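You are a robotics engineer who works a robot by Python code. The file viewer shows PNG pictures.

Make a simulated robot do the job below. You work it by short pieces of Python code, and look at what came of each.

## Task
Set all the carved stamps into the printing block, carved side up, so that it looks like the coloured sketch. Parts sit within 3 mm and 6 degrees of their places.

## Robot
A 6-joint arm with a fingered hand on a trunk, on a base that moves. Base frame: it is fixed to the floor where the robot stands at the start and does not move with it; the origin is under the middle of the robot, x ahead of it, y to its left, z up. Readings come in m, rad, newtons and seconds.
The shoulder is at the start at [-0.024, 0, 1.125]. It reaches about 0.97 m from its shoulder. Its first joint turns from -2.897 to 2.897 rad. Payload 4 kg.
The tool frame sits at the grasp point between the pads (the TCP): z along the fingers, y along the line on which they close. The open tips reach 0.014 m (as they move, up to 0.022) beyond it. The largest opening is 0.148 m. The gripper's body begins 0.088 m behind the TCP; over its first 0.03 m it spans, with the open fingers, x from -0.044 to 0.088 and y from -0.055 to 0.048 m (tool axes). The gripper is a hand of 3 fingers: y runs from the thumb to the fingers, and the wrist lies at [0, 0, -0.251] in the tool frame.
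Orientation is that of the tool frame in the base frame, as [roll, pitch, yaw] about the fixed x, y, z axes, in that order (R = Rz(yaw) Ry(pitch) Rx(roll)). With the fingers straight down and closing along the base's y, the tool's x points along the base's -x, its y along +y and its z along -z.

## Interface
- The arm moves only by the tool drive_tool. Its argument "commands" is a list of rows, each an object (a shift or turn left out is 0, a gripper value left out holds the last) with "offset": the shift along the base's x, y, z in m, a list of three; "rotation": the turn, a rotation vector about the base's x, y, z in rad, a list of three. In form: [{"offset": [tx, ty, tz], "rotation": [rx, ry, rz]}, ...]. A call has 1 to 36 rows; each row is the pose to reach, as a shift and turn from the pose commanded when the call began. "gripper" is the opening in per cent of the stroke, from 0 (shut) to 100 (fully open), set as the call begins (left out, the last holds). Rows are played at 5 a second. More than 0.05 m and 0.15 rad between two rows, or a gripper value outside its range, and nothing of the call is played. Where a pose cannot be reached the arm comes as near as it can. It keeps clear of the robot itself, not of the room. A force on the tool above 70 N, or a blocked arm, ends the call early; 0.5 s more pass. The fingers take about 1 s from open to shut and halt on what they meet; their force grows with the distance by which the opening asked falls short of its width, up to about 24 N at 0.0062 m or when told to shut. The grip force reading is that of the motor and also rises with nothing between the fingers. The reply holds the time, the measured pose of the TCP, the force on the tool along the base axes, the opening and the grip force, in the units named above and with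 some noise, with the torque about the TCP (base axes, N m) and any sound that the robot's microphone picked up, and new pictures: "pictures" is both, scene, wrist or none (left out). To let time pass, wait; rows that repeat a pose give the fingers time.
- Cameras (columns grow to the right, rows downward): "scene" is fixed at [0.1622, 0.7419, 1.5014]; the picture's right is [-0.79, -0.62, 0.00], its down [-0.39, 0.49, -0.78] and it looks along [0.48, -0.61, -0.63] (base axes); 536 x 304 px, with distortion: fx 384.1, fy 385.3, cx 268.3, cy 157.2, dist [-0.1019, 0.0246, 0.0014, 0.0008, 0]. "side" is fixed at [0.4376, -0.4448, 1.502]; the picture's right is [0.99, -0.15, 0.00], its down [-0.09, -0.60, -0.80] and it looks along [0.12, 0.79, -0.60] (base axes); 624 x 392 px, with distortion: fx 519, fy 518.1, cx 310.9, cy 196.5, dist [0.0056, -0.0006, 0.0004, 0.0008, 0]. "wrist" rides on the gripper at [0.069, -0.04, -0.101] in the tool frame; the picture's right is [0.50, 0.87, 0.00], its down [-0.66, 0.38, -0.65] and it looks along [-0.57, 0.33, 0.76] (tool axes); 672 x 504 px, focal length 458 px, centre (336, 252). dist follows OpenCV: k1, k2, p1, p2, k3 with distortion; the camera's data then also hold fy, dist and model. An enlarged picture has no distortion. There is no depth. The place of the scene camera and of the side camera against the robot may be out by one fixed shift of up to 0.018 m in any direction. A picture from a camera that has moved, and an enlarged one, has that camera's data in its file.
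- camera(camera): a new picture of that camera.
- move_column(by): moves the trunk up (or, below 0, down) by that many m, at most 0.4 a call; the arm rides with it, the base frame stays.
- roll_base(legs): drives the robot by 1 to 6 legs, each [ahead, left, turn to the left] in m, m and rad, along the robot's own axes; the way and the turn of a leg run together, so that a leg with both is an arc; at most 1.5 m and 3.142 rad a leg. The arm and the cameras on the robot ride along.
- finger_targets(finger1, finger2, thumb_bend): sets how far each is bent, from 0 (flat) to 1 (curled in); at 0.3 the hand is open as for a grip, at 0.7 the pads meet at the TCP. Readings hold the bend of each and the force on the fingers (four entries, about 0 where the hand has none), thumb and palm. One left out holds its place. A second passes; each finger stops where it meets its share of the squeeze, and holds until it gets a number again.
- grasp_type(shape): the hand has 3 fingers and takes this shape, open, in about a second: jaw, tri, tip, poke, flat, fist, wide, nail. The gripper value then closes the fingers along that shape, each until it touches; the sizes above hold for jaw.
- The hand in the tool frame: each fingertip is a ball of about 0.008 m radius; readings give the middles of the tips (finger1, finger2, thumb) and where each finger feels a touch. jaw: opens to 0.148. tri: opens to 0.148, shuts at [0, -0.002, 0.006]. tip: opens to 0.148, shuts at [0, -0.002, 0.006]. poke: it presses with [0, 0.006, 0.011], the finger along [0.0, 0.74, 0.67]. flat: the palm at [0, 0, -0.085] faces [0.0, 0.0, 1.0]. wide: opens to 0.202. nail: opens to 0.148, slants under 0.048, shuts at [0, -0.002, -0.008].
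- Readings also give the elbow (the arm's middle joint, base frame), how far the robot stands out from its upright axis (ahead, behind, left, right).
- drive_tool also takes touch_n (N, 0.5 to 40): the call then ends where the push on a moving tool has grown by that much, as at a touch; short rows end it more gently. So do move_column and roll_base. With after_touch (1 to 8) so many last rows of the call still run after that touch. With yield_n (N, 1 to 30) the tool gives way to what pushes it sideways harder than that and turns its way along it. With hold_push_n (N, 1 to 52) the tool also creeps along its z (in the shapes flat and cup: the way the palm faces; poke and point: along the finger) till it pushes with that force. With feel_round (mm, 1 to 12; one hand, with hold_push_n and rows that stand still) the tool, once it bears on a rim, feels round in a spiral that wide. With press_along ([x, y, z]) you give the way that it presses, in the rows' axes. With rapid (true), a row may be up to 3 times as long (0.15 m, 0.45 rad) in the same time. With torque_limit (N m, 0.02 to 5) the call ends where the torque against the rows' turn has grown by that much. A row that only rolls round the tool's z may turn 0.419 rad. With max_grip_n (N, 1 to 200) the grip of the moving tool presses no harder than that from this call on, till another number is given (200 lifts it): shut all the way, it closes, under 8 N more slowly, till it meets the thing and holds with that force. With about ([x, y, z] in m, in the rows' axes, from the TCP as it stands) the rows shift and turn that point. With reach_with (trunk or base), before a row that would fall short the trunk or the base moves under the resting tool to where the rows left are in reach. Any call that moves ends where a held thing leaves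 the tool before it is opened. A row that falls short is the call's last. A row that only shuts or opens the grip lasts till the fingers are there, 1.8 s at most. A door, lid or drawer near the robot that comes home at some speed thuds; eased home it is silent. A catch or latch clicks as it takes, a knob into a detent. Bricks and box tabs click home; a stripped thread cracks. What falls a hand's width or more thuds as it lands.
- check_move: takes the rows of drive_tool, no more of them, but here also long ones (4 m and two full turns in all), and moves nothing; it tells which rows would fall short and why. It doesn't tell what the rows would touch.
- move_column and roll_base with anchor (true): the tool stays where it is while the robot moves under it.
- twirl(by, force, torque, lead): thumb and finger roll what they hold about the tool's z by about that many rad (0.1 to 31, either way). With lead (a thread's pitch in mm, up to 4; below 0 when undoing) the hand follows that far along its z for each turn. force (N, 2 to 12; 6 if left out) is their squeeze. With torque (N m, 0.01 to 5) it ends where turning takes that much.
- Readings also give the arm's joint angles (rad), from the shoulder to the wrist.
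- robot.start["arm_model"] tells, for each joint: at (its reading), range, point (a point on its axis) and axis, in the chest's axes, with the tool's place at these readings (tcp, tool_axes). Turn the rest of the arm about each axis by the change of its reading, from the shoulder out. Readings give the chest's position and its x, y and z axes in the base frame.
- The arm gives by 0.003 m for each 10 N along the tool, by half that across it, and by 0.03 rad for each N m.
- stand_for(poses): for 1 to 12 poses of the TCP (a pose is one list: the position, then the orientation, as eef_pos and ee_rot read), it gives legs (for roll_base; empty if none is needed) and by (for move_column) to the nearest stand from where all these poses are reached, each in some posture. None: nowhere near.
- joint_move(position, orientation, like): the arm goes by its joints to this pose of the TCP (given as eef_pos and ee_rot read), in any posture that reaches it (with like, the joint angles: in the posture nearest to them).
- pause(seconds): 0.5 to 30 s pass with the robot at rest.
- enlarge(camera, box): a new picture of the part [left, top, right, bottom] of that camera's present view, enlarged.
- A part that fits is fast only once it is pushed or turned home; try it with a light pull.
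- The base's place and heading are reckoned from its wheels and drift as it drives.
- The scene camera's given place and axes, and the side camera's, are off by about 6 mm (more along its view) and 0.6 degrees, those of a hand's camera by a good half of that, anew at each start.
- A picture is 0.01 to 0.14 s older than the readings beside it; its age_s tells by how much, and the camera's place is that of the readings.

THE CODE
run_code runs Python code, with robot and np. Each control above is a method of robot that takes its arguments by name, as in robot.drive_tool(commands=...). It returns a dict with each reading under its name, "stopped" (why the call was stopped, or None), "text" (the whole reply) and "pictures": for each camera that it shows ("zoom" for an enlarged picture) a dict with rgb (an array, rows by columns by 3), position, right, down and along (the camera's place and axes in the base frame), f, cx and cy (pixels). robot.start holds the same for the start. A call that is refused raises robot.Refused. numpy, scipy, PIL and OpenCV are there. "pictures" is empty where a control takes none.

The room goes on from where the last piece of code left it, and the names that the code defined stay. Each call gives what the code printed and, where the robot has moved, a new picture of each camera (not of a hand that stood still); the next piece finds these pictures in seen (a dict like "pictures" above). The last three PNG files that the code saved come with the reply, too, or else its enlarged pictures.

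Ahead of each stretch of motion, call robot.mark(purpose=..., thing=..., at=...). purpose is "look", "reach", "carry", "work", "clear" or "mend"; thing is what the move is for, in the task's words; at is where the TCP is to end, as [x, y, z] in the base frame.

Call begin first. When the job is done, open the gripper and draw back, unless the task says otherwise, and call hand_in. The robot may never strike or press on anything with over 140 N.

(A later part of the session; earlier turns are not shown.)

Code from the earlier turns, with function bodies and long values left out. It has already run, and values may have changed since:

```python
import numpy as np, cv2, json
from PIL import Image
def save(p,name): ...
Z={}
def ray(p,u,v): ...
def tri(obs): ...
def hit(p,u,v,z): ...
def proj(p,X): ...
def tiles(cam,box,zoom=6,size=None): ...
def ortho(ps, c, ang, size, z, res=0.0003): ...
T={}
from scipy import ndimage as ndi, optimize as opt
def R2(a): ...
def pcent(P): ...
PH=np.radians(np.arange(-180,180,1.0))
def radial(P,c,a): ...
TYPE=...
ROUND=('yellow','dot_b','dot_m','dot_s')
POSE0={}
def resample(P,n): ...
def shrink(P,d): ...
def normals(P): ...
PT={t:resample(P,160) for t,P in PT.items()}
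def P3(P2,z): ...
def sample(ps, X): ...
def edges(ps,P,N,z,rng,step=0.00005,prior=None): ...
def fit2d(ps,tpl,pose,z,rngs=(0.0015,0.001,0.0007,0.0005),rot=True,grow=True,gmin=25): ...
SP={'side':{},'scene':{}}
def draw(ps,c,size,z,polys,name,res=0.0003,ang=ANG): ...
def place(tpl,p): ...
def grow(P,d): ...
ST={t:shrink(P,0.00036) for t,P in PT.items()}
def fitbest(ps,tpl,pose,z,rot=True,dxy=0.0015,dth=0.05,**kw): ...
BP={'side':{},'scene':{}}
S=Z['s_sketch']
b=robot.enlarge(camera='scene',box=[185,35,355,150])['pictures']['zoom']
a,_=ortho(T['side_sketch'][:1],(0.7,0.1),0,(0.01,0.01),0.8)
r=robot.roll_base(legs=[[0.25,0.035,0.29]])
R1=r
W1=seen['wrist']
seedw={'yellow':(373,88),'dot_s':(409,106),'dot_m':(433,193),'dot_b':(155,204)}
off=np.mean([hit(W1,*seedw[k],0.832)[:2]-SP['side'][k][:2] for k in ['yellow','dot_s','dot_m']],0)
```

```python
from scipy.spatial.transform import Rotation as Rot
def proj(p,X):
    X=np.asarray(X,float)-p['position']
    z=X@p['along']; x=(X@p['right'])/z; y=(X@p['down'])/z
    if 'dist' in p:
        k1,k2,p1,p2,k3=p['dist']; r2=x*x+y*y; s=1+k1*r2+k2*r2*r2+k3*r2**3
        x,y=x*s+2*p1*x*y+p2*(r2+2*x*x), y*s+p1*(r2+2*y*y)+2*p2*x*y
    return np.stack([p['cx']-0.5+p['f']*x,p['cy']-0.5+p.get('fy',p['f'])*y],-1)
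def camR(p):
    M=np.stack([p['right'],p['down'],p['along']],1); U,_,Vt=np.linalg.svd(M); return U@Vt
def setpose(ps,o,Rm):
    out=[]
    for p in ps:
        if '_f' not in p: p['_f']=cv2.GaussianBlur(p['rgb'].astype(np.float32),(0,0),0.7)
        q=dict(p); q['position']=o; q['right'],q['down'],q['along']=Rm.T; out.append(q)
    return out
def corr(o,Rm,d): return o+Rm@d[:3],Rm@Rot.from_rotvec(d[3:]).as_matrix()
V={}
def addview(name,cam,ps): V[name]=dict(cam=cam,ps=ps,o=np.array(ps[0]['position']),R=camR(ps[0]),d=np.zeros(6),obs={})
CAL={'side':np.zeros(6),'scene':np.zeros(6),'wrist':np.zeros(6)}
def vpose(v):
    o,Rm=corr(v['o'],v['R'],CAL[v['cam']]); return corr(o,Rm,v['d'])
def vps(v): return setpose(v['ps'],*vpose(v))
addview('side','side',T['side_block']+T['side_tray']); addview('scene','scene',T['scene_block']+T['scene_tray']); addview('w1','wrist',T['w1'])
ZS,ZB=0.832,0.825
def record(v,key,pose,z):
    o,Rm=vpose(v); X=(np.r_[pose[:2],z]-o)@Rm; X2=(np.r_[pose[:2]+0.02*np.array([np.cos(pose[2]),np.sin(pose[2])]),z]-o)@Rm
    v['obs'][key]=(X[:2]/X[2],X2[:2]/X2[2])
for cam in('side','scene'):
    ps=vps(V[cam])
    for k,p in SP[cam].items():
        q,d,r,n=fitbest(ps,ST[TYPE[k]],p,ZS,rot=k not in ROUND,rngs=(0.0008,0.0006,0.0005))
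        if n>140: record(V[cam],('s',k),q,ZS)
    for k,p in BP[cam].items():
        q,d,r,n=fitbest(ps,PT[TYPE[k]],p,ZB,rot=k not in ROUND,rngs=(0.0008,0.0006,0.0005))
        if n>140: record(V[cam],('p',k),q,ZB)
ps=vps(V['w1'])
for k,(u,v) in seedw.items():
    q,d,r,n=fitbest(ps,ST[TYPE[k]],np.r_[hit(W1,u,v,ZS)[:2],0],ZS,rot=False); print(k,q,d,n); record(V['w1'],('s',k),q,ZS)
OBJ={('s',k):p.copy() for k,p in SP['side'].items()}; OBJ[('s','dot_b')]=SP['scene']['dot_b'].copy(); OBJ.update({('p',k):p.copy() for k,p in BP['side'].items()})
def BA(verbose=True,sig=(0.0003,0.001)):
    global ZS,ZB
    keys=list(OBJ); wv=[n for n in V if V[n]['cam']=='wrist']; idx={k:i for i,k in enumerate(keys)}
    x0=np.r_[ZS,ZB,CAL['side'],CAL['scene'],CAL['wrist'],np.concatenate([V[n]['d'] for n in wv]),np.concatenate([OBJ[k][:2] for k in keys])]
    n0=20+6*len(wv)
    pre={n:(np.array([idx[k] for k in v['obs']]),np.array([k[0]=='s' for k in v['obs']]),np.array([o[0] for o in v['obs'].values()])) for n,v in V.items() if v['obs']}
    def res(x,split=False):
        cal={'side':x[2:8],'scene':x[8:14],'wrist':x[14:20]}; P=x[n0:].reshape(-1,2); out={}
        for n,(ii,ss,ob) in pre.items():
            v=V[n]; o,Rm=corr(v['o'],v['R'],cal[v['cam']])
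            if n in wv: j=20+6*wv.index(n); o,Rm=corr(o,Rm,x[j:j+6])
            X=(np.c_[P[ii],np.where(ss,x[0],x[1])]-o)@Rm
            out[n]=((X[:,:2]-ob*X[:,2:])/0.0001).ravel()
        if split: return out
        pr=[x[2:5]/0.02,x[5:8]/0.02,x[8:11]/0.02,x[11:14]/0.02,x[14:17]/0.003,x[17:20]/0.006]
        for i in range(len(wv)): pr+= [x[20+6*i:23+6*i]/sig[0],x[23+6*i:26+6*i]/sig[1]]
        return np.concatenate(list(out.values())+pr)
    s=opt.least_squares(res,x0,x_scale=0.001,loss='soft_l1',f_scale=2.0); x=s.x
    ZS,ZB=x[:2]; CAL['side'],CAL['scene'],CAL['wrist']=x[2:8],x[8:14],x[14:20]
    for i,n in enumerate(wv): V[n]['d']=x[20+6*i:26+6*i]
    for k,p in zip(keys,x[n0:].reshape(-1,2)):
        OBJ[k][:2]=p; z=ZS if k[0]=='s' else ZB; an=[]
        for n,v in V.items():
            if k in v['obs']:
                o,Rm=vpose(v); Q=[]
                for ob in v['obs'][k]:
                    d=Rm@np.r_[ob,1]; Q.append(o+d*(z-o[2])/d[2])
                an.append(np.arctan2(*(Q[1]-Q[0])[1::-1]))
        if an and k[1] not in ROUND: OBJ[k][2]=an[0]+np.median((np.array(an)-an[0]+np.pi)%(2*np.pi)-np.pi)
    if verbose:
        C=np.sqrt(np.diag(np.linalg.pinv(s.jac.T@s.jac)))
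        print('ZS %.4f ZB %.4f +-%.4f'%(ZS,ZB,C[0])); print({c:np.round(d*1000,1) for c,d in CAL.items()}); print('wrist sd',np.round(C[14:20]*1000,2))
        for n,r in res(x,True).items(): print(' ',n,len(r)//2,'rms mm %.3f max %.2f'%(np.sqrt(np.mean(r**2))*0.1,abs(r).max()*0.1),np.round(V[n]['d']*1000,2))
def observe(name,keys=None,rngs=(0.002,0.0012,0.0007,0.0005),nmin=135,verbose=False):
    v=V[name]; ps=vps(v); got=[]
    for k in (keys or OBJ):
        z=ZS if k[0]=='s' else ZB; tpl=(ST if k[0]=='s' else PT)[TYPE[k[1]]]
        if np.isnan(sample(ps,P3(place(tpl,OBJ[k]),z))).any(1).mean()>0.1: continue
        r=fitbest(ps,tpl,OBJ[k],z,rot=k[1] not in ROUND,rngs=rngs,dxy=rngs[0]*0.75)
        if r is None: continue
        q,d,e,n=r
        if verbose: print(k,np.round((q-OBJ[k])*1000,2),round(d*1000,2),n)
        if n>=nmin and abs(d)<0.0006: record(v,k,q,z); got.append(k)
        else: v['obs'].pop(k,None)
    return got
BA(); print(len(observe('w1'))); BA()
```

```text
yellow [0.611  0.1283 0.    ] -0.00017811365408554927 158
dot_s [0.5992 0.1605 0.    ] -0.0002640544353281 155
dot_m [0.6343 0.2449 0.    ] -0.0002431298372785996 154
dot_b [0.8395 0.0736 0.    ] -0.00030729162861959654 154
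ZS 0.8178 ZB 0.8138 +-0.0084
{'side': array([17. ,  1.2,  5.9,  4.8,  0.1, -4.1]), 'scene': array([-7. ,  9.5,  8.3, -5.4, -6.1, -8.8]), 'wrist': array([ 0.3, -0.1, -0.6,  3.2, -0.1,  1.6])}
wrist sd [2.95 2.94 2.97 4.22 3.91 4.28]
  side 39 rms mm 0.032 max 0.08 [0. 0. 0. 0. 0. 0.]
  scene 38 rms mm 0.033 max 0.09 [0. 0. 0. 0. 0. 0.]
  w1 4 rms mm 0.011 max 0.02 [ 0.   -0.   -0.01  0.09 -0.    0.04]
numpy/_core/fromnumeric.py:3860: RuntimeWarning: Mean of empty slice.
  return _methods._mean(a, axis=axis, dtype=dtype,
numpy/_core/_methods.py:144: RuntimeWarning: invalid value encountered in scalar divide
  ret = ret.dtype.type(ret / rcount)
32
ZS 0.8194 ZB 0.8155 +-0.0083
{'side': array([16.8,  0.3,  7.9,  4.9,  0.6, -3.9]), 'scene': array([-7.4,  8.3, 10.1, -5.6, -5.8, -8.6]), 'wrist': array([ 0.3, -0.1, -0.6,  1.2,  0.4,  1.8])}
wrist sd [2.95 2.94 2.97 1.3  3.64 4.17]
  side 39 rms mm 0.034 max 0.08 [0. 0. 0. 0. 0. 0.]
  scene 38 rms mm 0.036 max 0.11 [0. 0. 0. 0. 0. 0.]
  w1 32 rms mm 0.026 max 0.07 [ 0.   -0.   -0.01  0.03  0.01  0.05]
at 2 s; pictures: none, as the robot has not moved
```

```python
LAST=R1; LOG=[]
def Rtool(r): return Rot.from_euler('xyz',r['ee_rot']).as_matrix()
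def Rdown(th): return Rot.from_euler('z',th).as_matrix()@np.diag([-1.,1,-1])
def wrap(a): return (a+np.pi)%(2*np.pi)-np.pi
TH=0.301
def theta(r):
    M=Rtool(r); return TH+wrap(np.arctan2(-M[0,1],M[1,1])-TH)
def tilt(r):
    z=Rtool(r)[:,2]; return z[:2]
def show(r):
    print('t %.1f'%r['time_s'],'pos',np.round(r['eef_pos'],4),'th %.4f'%theta(r),'tilt',np.round(tilt(r),4),'F',r['contact_force'],'w',r['width'],'ff',r['finger_force'],r['finger forces'],'stop',r['stopped'])
    if 'sound' in r: print('SOUND',r['sound'])
def drive(rows,**kw):
    global LAST,TH
    r=robot.drive_tool(commands=rows,**kw); LAST=r; LOG.append(r)
    TH=TH+rows[-1].get('rotation',[0,0,0])[2] if r['stopped'] is None else TH
    TH=theta(r); show(r); return r
def path_rows(pts,dth=0.0,vmax=0.04,wmax=0.13,level=True,nmin=2,turn=(0,1)):
    # smooth path from the present pose through the corner points pts (corners rounded), turning by dth on the way
    p0=np.array(LAST['eef_pos']); P=np.vstack([p0,pts])
    for _ in range(4):
        if len(P)>2:
            Q=[P[0]]
            for i,(a,b) in enumerate(zip(P[:-1],P[1:])):
                L=np.linalg.norm(b-a); f=min(0.25,0.02/max(L,1e-9))
                if i>0: Q.append(a+f*(b-a))
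                if i<len(P)-2: Q.append(b-f*(b-a))
            P=np.array(Q+[P[-1]])
    s=np.r_[0,np.cumsum(np.linalg.norm(np.diff(P,axis=0),axis=1))]; L=max(s[-1],1e-9)
    lev=np.zeros(3)
    if level: z=Rtool(LAST)[:,2]; lev=np.cross(z,[0,0,-1.0]); lev=lev if np.linalg.norm(lev)>0.003 else lev*0
    for n in range(nmin,37):
        t=np.arange(n+1)/n; u=0.6*(3*t**2-2*t**3)+0.4*t
        X=np.stack([np.interp(u*L,s,P[:,i]) for i in range(3)],1)
        w=np.clip((u-turn[0])/(turn[1]-turn[0]),0,1); A=dth*w
        if np.linalg.norm(np.diff(X,axis=0),axis=1).max()<=vmax and abs(np.diff(A)).max()<=wmax: break
    rows=[]
    for x,a,ui in zip(X[1:],A[1:],u[1:]):
        rv=(Rot.from_euler('z',a)*Rot.from_rotvec(lev*ui)).as_rotvec()
        if abs(a)>np.pi: rv=rv/np.linalg.norm(rv)*(np.linalg.norm(rv)-2*np.pi)
        rows.append({'offset':(x-p0).tolist(),'rotation':rv.tolist()})
    return rows
def gval(width): return float(np.clip(width/0.148*100,0,100))
y=OBJ[('s','yellow')]; print(y)
robot.mark(purpose='reach',thing='yellow flower-centre stamp',at=[y[0],y[1],0.825])
rows=path_rows([[y[0],y[1],0.95],[y[0],y[1],0.875]])
r=drive(rows,gripper=gval(0.033)); print(r['text'])
```

```text
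[0.6125 0.1325 0.    ]
t 4.2 pos [0.6111 0.1313 0.8757] th 0.3006 tilt [0.0008 0.0009] F [0.2, 0.2, -0.8] w 0.038 ff 0.2 [0.0, 0.0, 0.0, 0.1, 0.0, 0.1] stop None
time_s: 4.2
eef_pos: [0.6111, 0.1313, 0.8757]
ee_rot: [3.141, 0.001, -2.841]
contact_force: [0.2, 0.2, -0.8]
torque: [-0.01, 0.02, 0.04]
width: 0.038
finger_force: 0.2
shape: jaw
bend: [0.6, 0.6, 0.59]
finger forces: [0.0, 0.0, 0.0, 0.1, 0.0, 0.1]
fingertips: [[0.0221, 0.0129, 0.0058], [-0.0223, 0.0135, 0.0062], [0.0002, -0.0293, 0.0066]]
joint angles: [0.127, 0.401, 0.0, 2.203, 0.044, 0.407, -1.737]
elbow: [0.4392, 0.1054, 1.4277]
joints allow a turn about the tool's z of: [4.712, -1.222]
trunk travel left (down, up): [-0.275, 0.042]
robot x, y, heading: [0.2442, 0.0685, 0.303]
stands out: [0.428, 0.278, 0.341, 0.26]
chest position: [0.1942, 0.0554, 1.129]
chest axes: [[0.9469, 0.2932, -0.1321], [-0.2958, 0.9553, 0.0], [0.1262, 0.0391, 0.9912]]
at 4 s; pictures: scene, wrist, side
```

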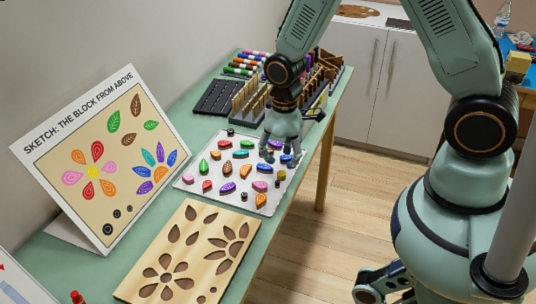

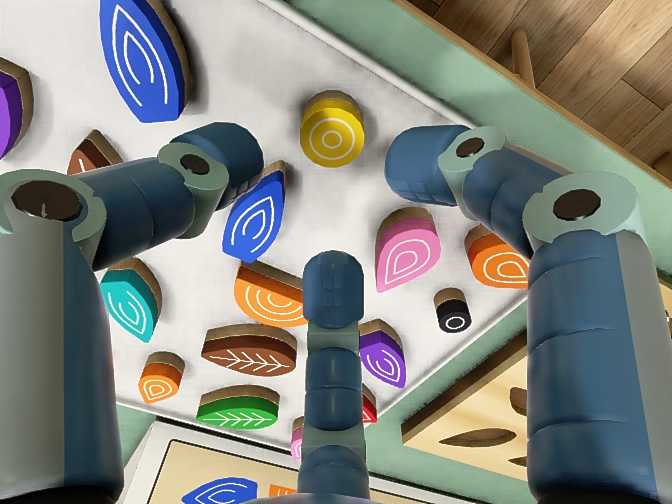

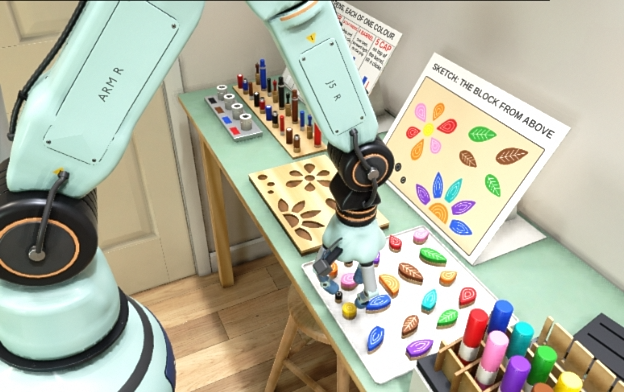

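```python
def wview(name,box=(0,0,672,460),zoom=2):
    addview(name,'wrist',tiles('wrist',list(box),zoom=zoom)); V[name]['r']=LAST; return V[name]
v=wview('w2')
ps=vps(v)
im=draw(ps,(0.70,0.17),(0.32,0.32),ZS,[place(ST[TYPE[k[1]]],p) for k,p in OBJ.items() if k[0]=='s'],'o1.png')
def zoomat(cam,X,half=0.04):
    p=setpose([dict(robot.start['pictures'][cam])],*vpose(V[cam]))[0]; u,w=proj(p,X); W,H={'side':(624,392),'scene':(536,304)}[cam]
    hw=max(W/12,half*p['f']/((np.array(X)-p['position'])@p['along'])); hh=hw*H/W
    u=np.clip(u,hw,W-hw); w=np.clip(w,hh,H-hh)
    z=robot.enlarge(camera=cam,box=[int(u-hw),int(w-hh),int(u+hw),int(w+hh)])['pictures']['zoom']
    return setpose([z],*vpose(V[cam]))[0]
def big(p,name,s=2): Image.fromarray(p['rgb']).resize((p['rgb'].shape[1]*s,p['rgb'].shape[0]*s),Image.LANCZOS).save(name)
X=np.array(LAST['eef_pos'])
big(zoomat('side',X),'f1.png'); big(zoomat('scene',X),'f2.png')
```

```text
at 4 s; pictures: o1.png, f1.png, f2.png
```

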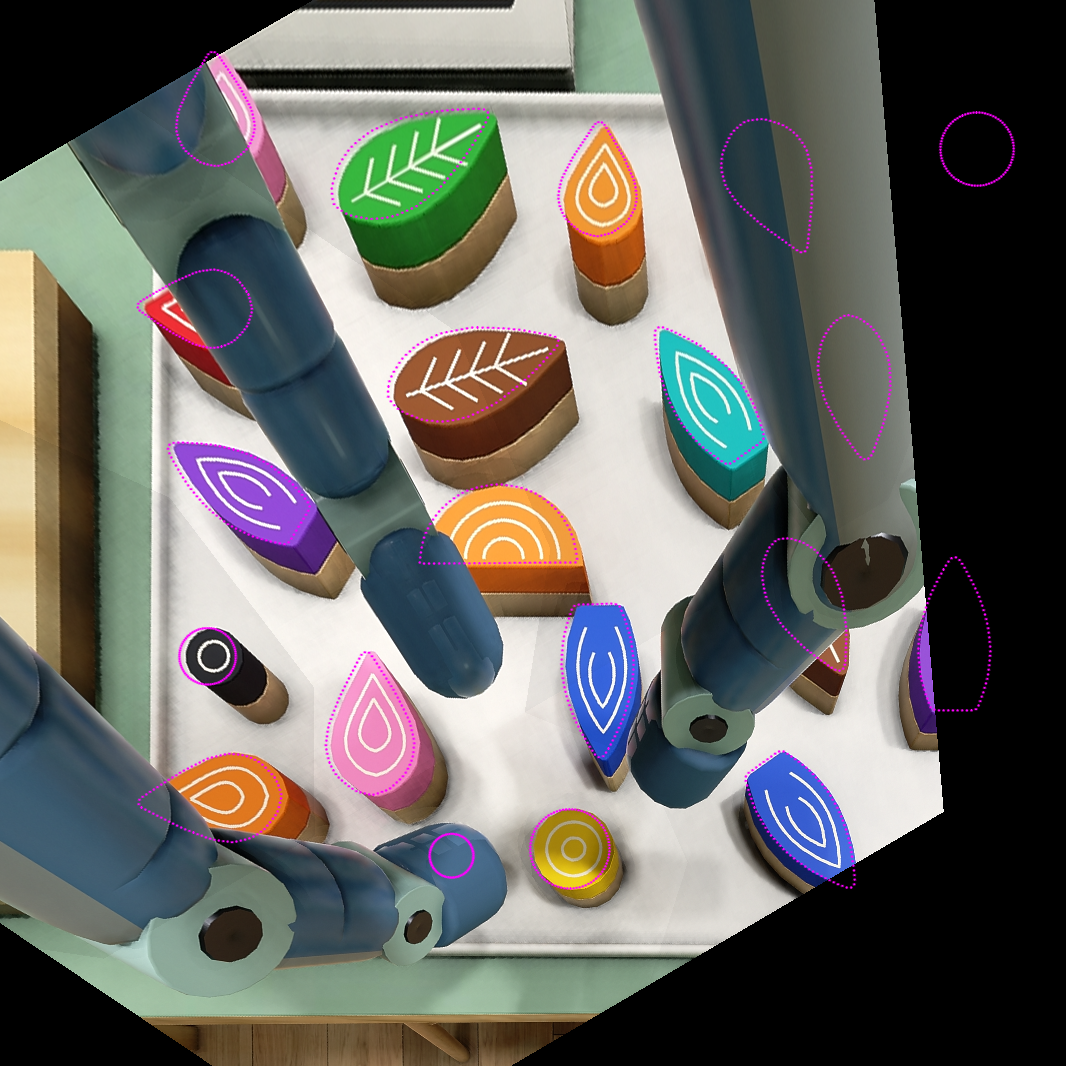

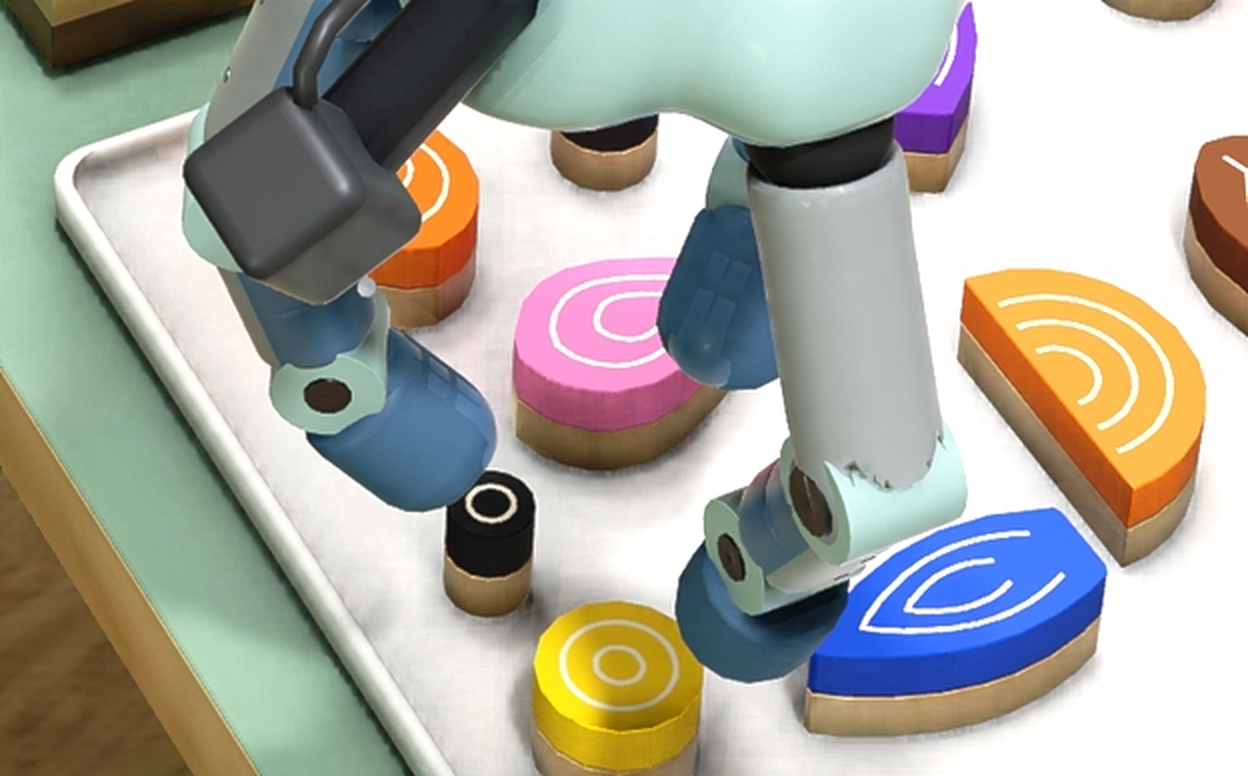

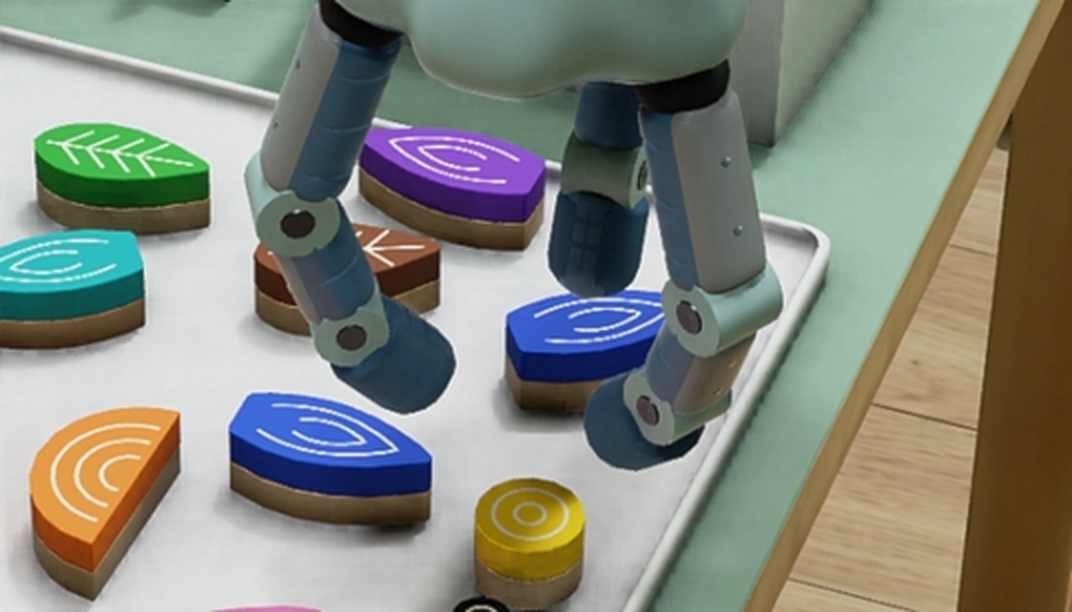

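```python
import warnings; warnings.filterwarnings('ignore')
ks=[('s',k) for k in ['leafG_b','petO_s','leafB_b','ray3','ray2','petP_b','dot_m','yellow','ray5','ray1','half']]
print(observe('w2',ks,rngs=(0.0025,0.0015,0.0008,0.0005),verbose=True,nmin=125)); BA()
def rebuild():
    global PT,ST
    ps=vps(V['side']); acc={}
    for k in POSE0:
        tpl=PT[TYPE[k]]; p=OBJ[('p',k)]; N0=normals(tpl)
        e,G,ok=edges(ps,place(tpl,p),N0@R2(p[2]).T,ZB,0.0008,step=0.000025)
        Q=tpl+N0*e[:,None]; acc.setdefault(TYPE[k],[]).append(radial(Q[ok],np.zeros(2),0))
    for t,rs in acc.items():
        r=np.mean(rs,0); r[1:]=(r[1:]+r[1:][::-1])/2
        if t in ROUND: r[:]=r.mean()
        PT[t]=resample(np.stack([r*np.cos(PH),r*np.sin(PH)],1),160)
    ST={t:shrink(P,0.00042) for t,P in PT.items()}
rebuild()
for n in ['side','scene','w1']: print(n,len(observe(n,rngs=(0.0008,0.0006,0.0005))))
print(observe('w2',ks,rngs=(0.001,0.0007,0.0005),verbose=True,nmin=125)); BA()
for t in PT: print(t,np.round(np.ptp(PT[t],axis=0)*1000,2),np.round(np.ptp(ST[t],axis=0)*1000,2))
print(OBJ[('s','yellow')],OBJ[('p','yellow')])
```

```text
('s', 'leafG_b') [-0.73 -2.46 -7.86] 0.28 158
('s', 'petO_s') [-1.17 -2.12 -3.64] 0.14 156
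('s', 'leafB_b') [-0.43 -2.04 -6.12] 0.22 158
('s', 'ray3') [-0.94 -1.55 -6.83] 0.11 143
('s', 'ray2') [-0.13 -1.43  0.71] 0.15 154
('s', 'petP_b') [ 0.33 -1.59 -4.75] 0.19 155
('s', 'dot_m') [ 0.49 -1.85  0.  ] 0.0 154
('s', 'yellow') [ 0.22 -1.19  0.  ] 0.15 159
('s', 'ray1') [ 0.17 -2.21 -1.53] 0.2 156
('s', 'half') [-0.34 -1.66 -1.6 ] 0.25 130
[('s', 'leafG_b'), ('s', 'petO_s'), ('s', 'leafB_b'), ('s', 'ray3'), ('s', 'ray2'), ('s', 'petP_b'), ('s', 'dot_m'), ('s', 'yellow'), ('s', 'ray1'), ('s', 'half')]
ZS 0.8178 ZB 0.8138 +-0.0030
{'side': array([14.7,  0.7,  5.8,  4.6,  4.4, -1. ]), 'scene': array([-11.4,   9. ,   8.7,  -5.3,  -2.3,  -5.4]), 'wrist': array([ 0.3, -0.2, -0.6,  1.5, -2.4,  3.9])}
wrist sd [2.95 2.94 2.96 1.05 3.09 3.57]
  side 39 rms mm 0.035 max 0.08 [0. 0. 0. 0. 0. 0.]
  scene 38 rms mm 0.038 max 0.11 [0. 0. 0. 0. 0. 0.]
  w1 32 rms mm 0.027 max 0.08 [-0.3  -0.23 -0.05  0.15 -0.64  1.51]
  w2 10 rms mm 0.035 max 0.08 [ 0.3   0.22  0.05 -0.11  0.57 -1.32]
side 39
scene 39
w1 32
('s', 'leafG_b') [ 0.1  -0.05 -1.38] 0.21 158
('s', 'petO_s') [-0.06 -0.02 -1.57] 0.12 156
('s', 'leafB_b') [ 0.07 -0.02 -0.92] 0.15 157
('s', 'ray3') [-0.07  0.03 -4.  ] 0.04 151
('s', 'ray2') [ 0.02 -0.05  2.7 ] 0.08 155
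('s', 'petP_b') [-0.07 -0.   -2.1 ] 0.14 154
('s', 'dot_m') [0.04 0.08 0.  ] 0.02 153
('s', 'yellow') [-0.01 -0.05  0.  ] 0.11 159
('s', 'ray1') [ 0.04 -0.03 -0.57] 0.12 155
('s', 'half') [-0.06  0.07  2.49] 0.18 127
[('s', 'leafG_b'), ('s', 'petO_s'), ('s', 'leafB_b'), ('s', 'ray3'), ('s', 'ray2'), ('s', 'petP_b'), ('s', 'dot_m'), ('s', 'yellow'), ('s', 'ray1'), ('s', 'half')]
ZS 0.8178 ZB 0.8138 +-0.0030
{'side': array([14.5,  0.8,  5.8,  4.7,  4.6, -0.7]), 'scene': array([-11.5,   9.2,   8.9,  -5.2,  -2.1,  -5.2]), 'wrist': array([ 0.3, -0.2, -0.6,  1.5, -2.4,  4.2])}
wrist sd [2.95 2.94 2.96 1.05 3.11 3.59]
  side 39 rms mm 0.027 max 0.09 [0. 0. 0. 0. 0. 0.]
  scene 39 rms mm 0.034 max 0.11 [0. 0. 0. 0. 0. 0.]
  w1 32 rms mm 0.023 max 0.06 [-0.3  -0.21 -0.05  0.17 -0.66  1.54]
  w2 10 rms mm 0.041 max 0.11 [ 0.31  0.21  0.04 -0.13  0.58 -1.33]
pet_s [35.59 24.59] [34.72 23.74]
pet_b [44.34 27.65] [43.45 26.8 ]
yellow [24.93 24.93] [24.09 24.09]
leaf_b [55.23 27.63] [54.37 26.77]
leaf_s [45.11 22.7 ] [44.16 21.84]
ray [47.48 22.82] [46.6  21.96]
half [24.82 48.52] [23.96 47.65]
dot_b [22.95 22.95] [22.11 22.11]
dot_m [17.91 17.91] [17.07 17.07]
dot_s [13.93 13.93] [13.09 13.09]
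[0.6133 0.132  0.    ] [0.6074 0.5307 0.    ]
at 4 s; pictures: none, as the robot has not moved
```

```python
def tipsW(r): return np.array(r['eef_pos'])+np.array(r['fingertips'])@Rtool(r).T
def ballcirc(p,c,rad=0.008):
    d=c-p['position']; L=np.linalg.norm(d); d/=L; a=np.cross(d,[0,0,1.]); a/=np.linalg.norm(a); b=np.cross(d,a); t=np.linspace(0,2*np.pi,60)
    return proj(p,c+rad*(np.outer(np.cos(t),a)+np.outer(np.sin(t),b)))
def over(p,polys,s=2,col=(255,0,255)):
    im=np.array(Image.fromarray(p['rgb']).resize((p['rgb'].shape[1]*s,p['rgb'].shape[0]*s),Image.LANCZOS))
    for q in polys:
        for a in q:
            if np.isfinite(a).all() and abs(a).max()<1e4: cv2.circle(im,(int(((a[0]+.5)*s-.5)*16),int(((a[1]+.5)*s-.5)*16)),14,col,-1,cv2.LINE_AA,4)
    return im
tw=tipsW(LAST)
zw=robot.enlarge(camera='wrist',box=[160,100,500,355])['pictures']['zoom']; zw=setpose([zw],*vpose(V['w2']))[0]
for p,n in((zw,'f1.png'),(zoomat('side',X),'f2.png'),(zoomat('scene',X),'f3.png')):
    Image.fromarray(over(p,[ballcirc(p,c) for c in tw])).save(n)
```

```text
at 4 s; pictures: f1.png, f2.png, f3.png
```

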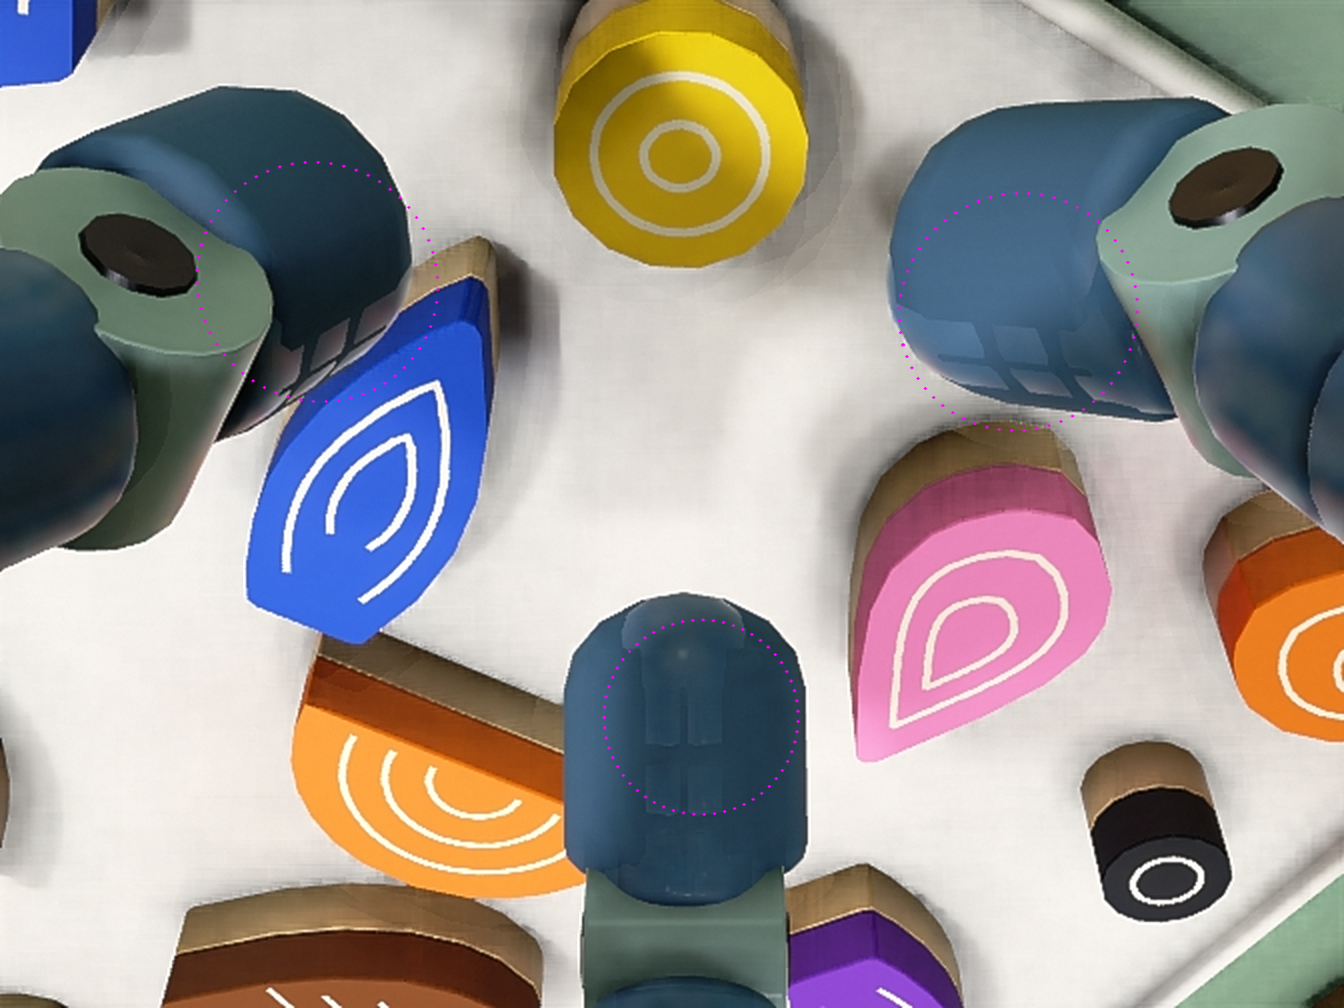

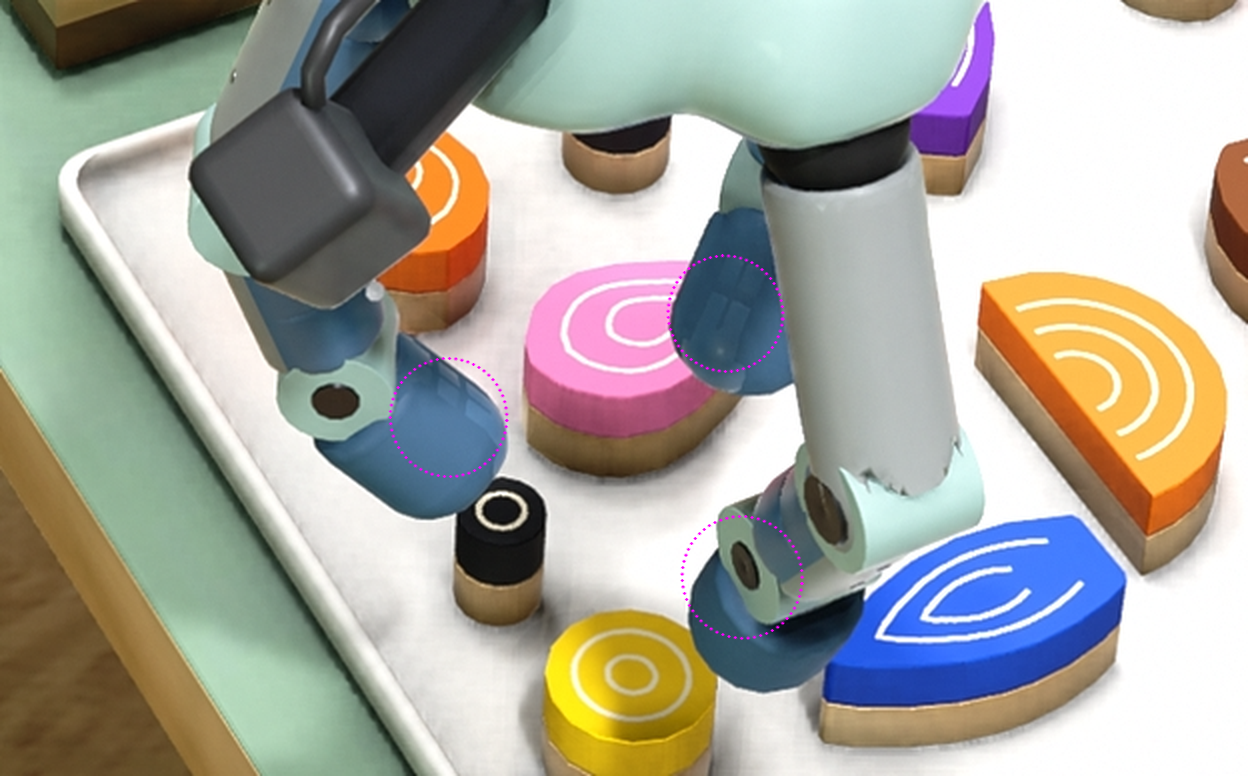

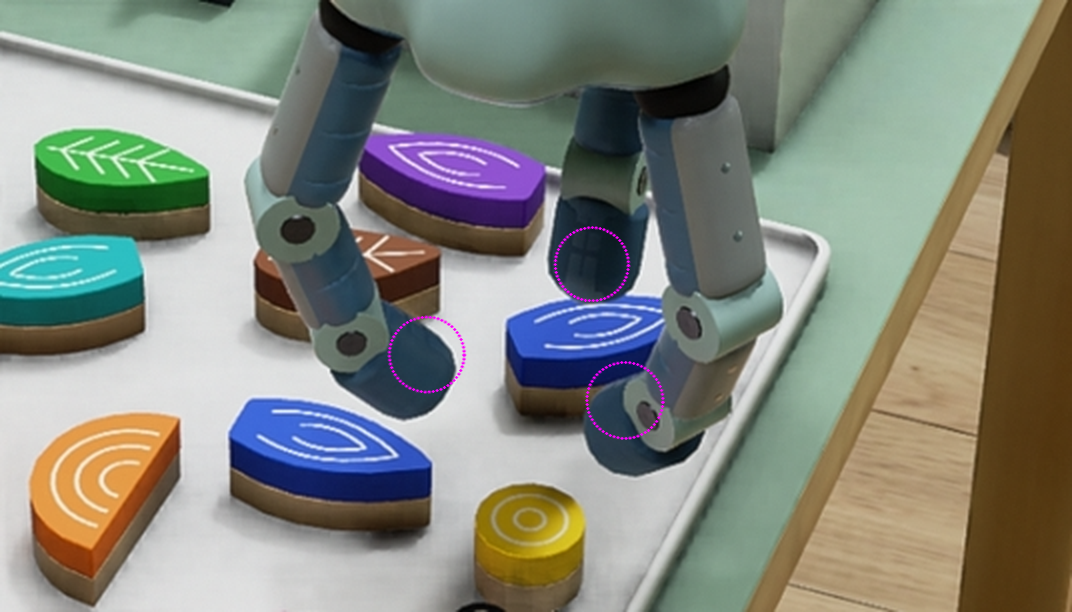

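```python
r=drive(path_rows([[0.6117,0.1348,0.8213]],vmax=0.018),pictures='wrist')
print(r['fingertips'])
v=wview('w3'); 
ks=[('s',k) for k in ['leafG_b','petO_s','leafB_b','ray3','ray2','petP_b','dot_m','yellow','ray1','half']]
print(observe('w3',ks,verbose=True,nmin=125)); BA()
```

```text
t 5.5 pos [0.6137 0.1364 0.8213] th 0.3006 tilt [0.0008 0.0009] F [0.6, 0.6, 2.1] w 0.0326 ff 0.1 [0.7, 0.0, 0.0, 0.0, 0.0, 0.0] stop None
[[0.0207, 0.0123, 0.0057], [-0.0214, 0.012, 0.006], [0.0001, -0.025, 0.0061]]
('s', 'ray3') [  -0.51   -6.33 -846.16] -15.04 26
('s', 'ray2') [1.66 0.59 2.68] 0.24 154
('s', 'petP_b') [ 1.22  1.27 -7.15] 0.23 154
('s', 'dot_m') [1.28 1.64 0.  ] 0.12 155
('s', 'yellow') [1.01 0.51 0.  ] 0.32 155
('s', 'half') [ 2.04  0.88 -1.92] 0.2 142
[('s', 'ray2'), ('s', 'petP_b'), ('s', 'dot_m'), ('s', 'yellow'), ('s', 'half')]
ZS 0.8189 ZB 0.8149 +-0.0030
{'side': array([13.9,  0.6,  7.4,  4.8,  5.9,  0.2]), 'scene': array([-12.6,   8.1,  11. ,  -5.3,  -0.9,  -4.3]), 'wrist': array([ 0.4, -0.2, -0.6,  1.2, -3.2,  5.3])}
wrist sd [2.95 2.94 2.96 1.01 2.96 3.39]
  side 39 rms mm 0.027 max 0.09 [0. 0. 0. 0. 0. 0.]
  scene 39 rms mm 0.033 max 0.10 [0. 0. 0. 0. 0. 0.]
  w1 32 rms mm 0.022 max 0.06 [-0.28 -0.12  0.06  0.2  -0.87  1.55]
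  w2 10 rms mm 0.049 max 0.14 [ 0.16  0.56 -0.23 -0.52  0.25 -1.29]
  w3 5 rms mm 0.036 max 0.08 [ 0.11 -0.33  0.15  0.34  0.48 -0.01]
at 5 s; pictures: scene, wrist, side, 078_zoom.png, 079_zoom.png, 080_zoom.png
```

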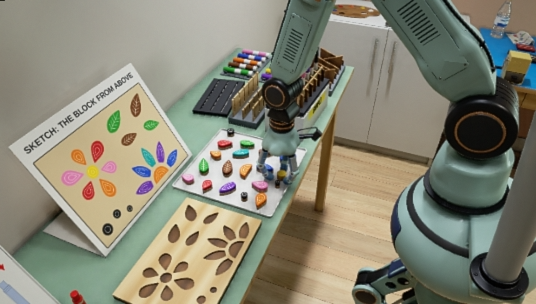

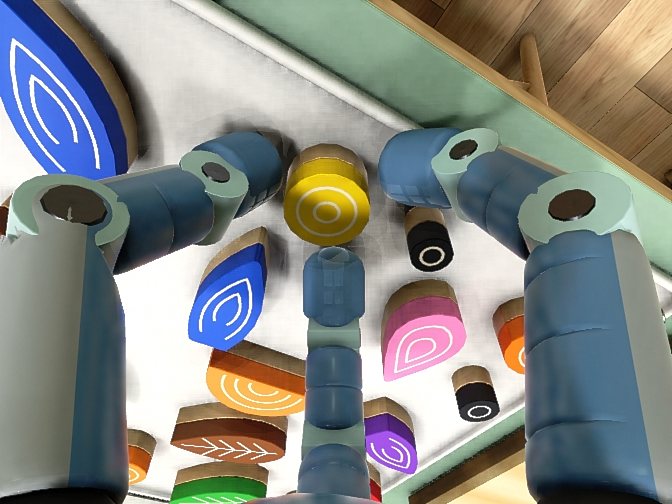

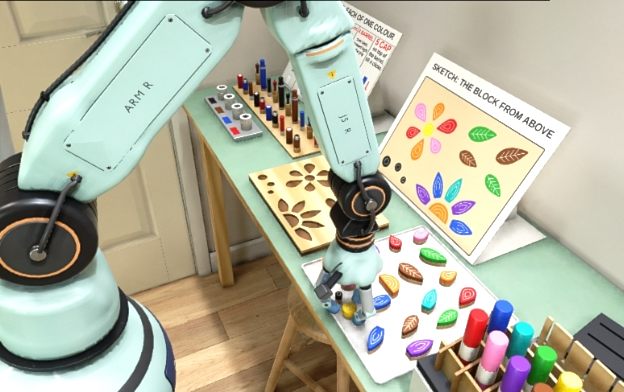

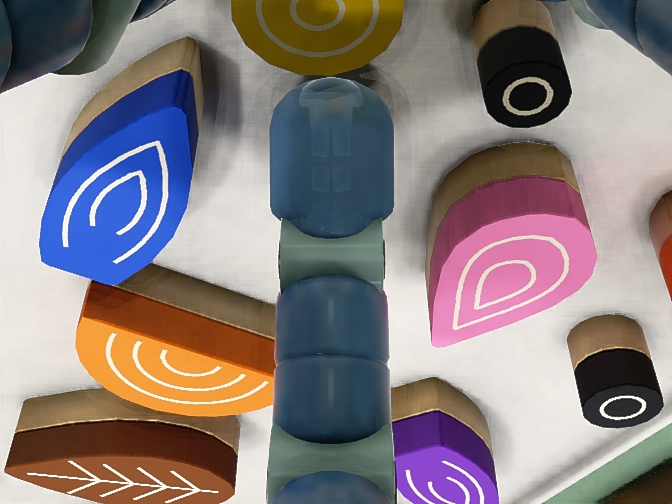

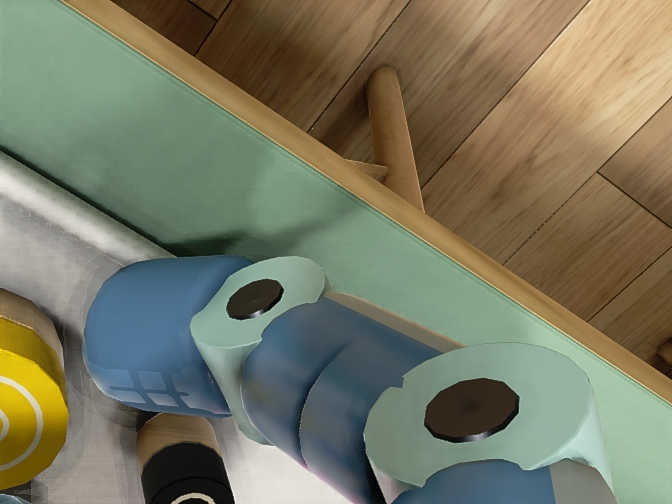

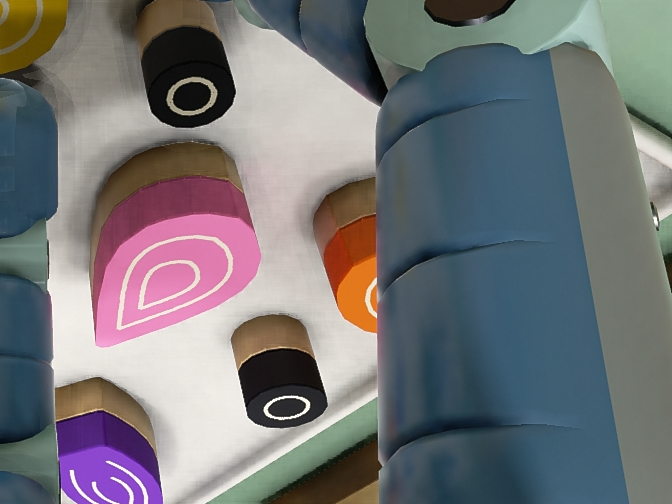

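```python
print(LAST['text'])
X=np.array(LAST['eef_pos']); tw=tipsW(LAST)
for p,n in((zoomat('side',X),'f2.png'),(zoomat('scene',X),'f3.png')):
    Image.fromarray(over(p,[ballcirc(p,c) for c in tw])).save(n)
```

```text
time_s: 5.5
eef_pos: [0.6137, 0.1364, 0.8213]
ee_rot: [3.141, 0.001, -2.841]
contact_force: [0.6, 0.6, 2.1]
torque: [0.0, 0.0, -0.04]
width: 0.0326
finger_force: 0.1
shape: jaw
bend: [0.61, 0.61, 0.61]
finger forces: [0.7, 0.0, 0.0, 0.0, 0.0, 0.0]
fingertips: [[0.0207, 0.0123, 0.0057], [-0.0214, 0.012, 0.006], [0.0001, -0.025, 0.0061]]
touch: [[0.0269, 0.0098, 0.0121], -, -]
joint angles: [0.115, 0.546, 0.0, 2.178, 0.054, 0.286, -1.738]
elbow: [0.4804, 0.1169, 1.3924]
joints allow a turn about the tool's z of: [4.712, -1.222]
trunk travel left (down, up): [-0.275, 0.042]
robot x, y, heading: [0.2442, 0.0686, 0.303]
stands out: [0.432, 0.278, 0.341, 0.26]
chest position: [0.1942, 0.0555, 1.129]
chest axes: [[0.9469, 0.2932, -0.1322], [-0.2958, 0.9553, -0.0001], [0.1262, 0.0391, 0.9912]]
at 5 s; pictures: f2.png, f3.png
```

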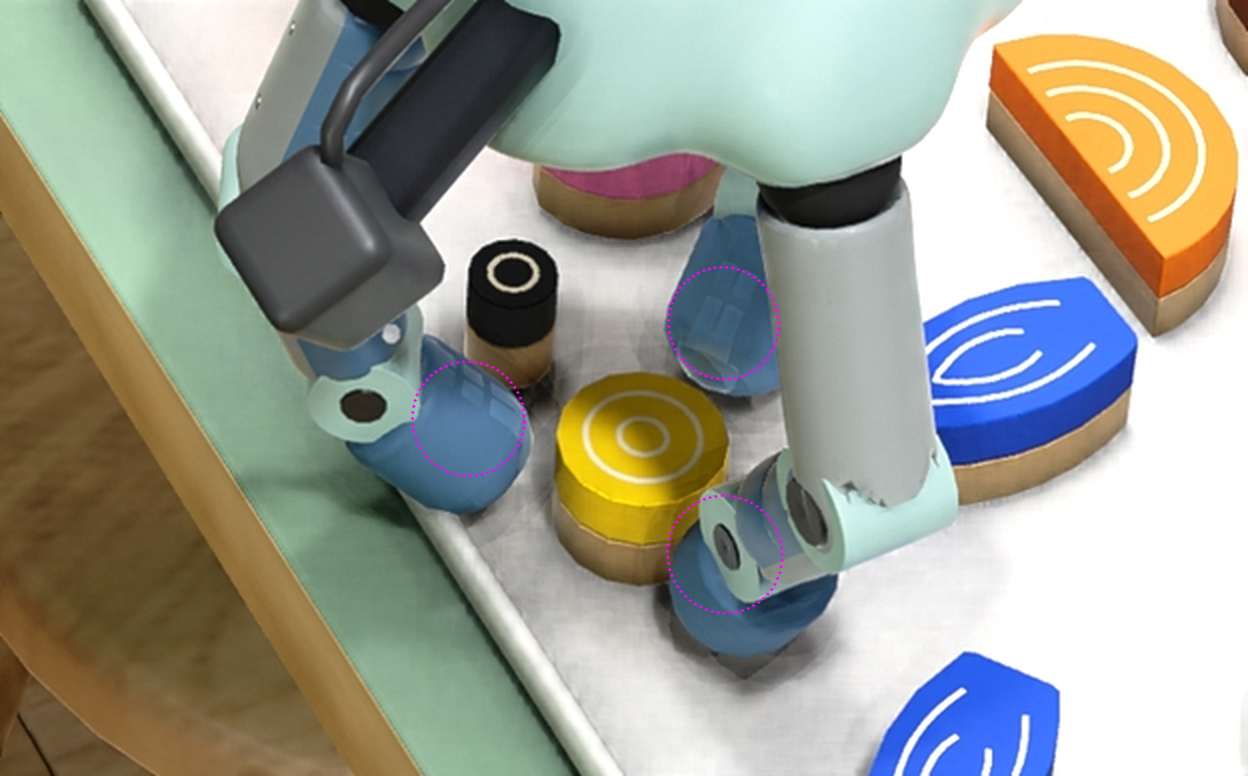

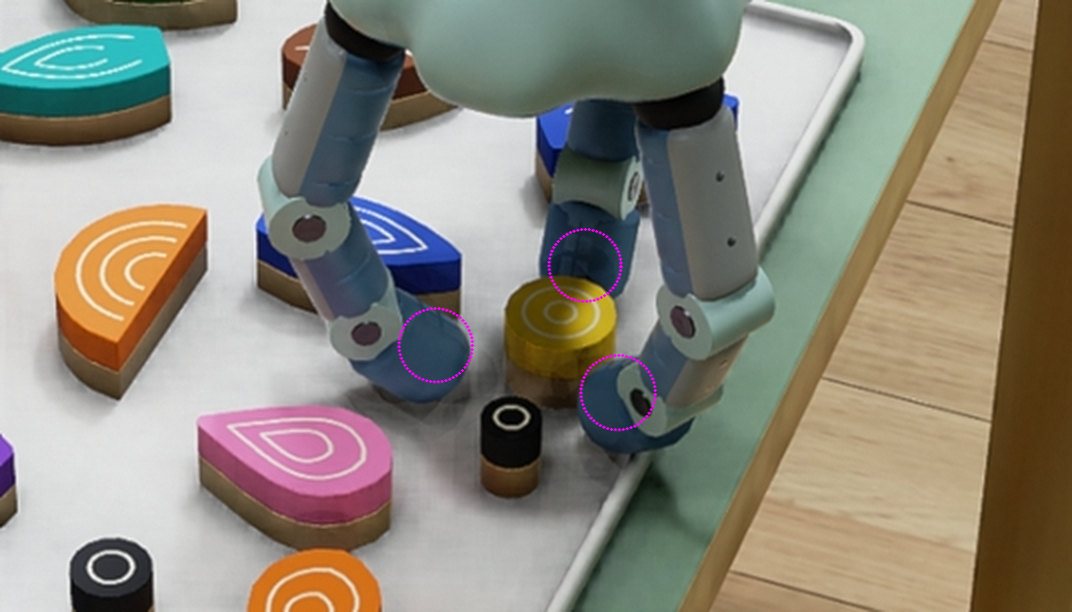

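```python
def zprofile(view,keys,z0,dz,sign):
    ps=vps(V[view]); o=ps[0]['position']; acc=[]
    for k in keys:
        tpl=(ST if k[0]=='s' else PT)[TYPE[k[1]]]; P=place(tpl,OBJ[k]); N=normals(tpl)@R2(OBJ[k][2]).T
        d=o[:2]-OBJ[k][:2]; d/=np.linalg.norm(d); s=(N@d)*sign>0.8
        X=np.concatenate([np.repeat(P[s][:,None],len(dz),1),np.broadcast_to((z0+dz)[None,:,None],(s.sum(),len(dz),1))],-1)
        acc.append(np.nanmean(np.linalg.norm(np.gradient(sample(ps,X),axis=1),axis=2),0))
    g=np.nanmean(acc,0); from scipy.signal import find_peaks
    j,_=find_peaks(g,prominence=0.8); return [(round(dz[i]*1000,2),round(g[i],1)) for i in j]
dz=np.arange(0.002,-0.025,-0.00005)
for vw in('side','scene','w1'):
    print(vw,'stamp',zprofile(vw,[('s',k) for k in ['half','leafB_b','leafG_b','petP_b','ray2']],ZS,dz,1))
    print(vw,'pocket',zprofile(vw,[('p',k) for k in ['half','leafB_b','leafG_b','petR_b','leafG_s']],ZB,dz[:300],-1))
print('w2 stamp',zprofile('w2',[('s',k) for k in ['half','leafB_b','leafG_b']],ZS,dz,1))
# rim: maps of the near left corner from two cameras at several heights
ims=[]
for z in (ZS-0.010,ZS-0.013,ZS-0.016):
    a=draw(vps(V['side']),(0.57,0.25),(0.06,0.06),z,[],None,res=0.00015); b=draw(vps(V['scene']),(0.57,0.25),(0.06,0.06),z,[],None,res=0.00015);c=draw(vps(V['w1']),(0.57,0.25),(0.06,0.06),z,[],None,res=0.00015)
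    ims.append(np.vstack([a,b,c]))
im=np.hstack(ims); im[::50,:]=(im[::50,:]*0.6).astype(np.uint8); im[:,::50]=(im[:,::50]*0.6).astype(np.uint8)
Image.fromarray(im).save('o1.png')
```

```text
side stamp [(np.float64(-0.1), np.float64(4.7)), (np.float64(-8.75), np.float64(7.8)), (np.float64(-17.55), np.float64(9.6))]
side pocket [(np.float64(0.05), np.float64(12.0)), (np.float64(-5.95), np.float64(1.8))]
scene stamp [(np.float64(-0.1), np.float64(4.7)), (np.float64(-8.7), np.float64(3.6)), (np.float64(-17.5), np.float64(5.4))]
scene pocket [(np.float64(-0.05), np.float64(9.9)), (np.float64(-5.85), np.float64(2.1))]
w1 stamp [(np.float64(-0.05), np.float64(4.1)), (np.float64(-8.75), np.float64(4.5)), (np.float64(-17.35), np.float64(6.8))]
w1 pocket [(np.float64(0.05), np.float64(11.8)), (np.float64(-5.85), np.float64(2.3))]
w2 stamp [(np.float64(-0.05), np.float64(4.6)), (np.float64(-8.85), np.float64(10.2)), (np.float64(-17.55), np.float64(10.5))]
at 5 s; pictures: o1.png
```

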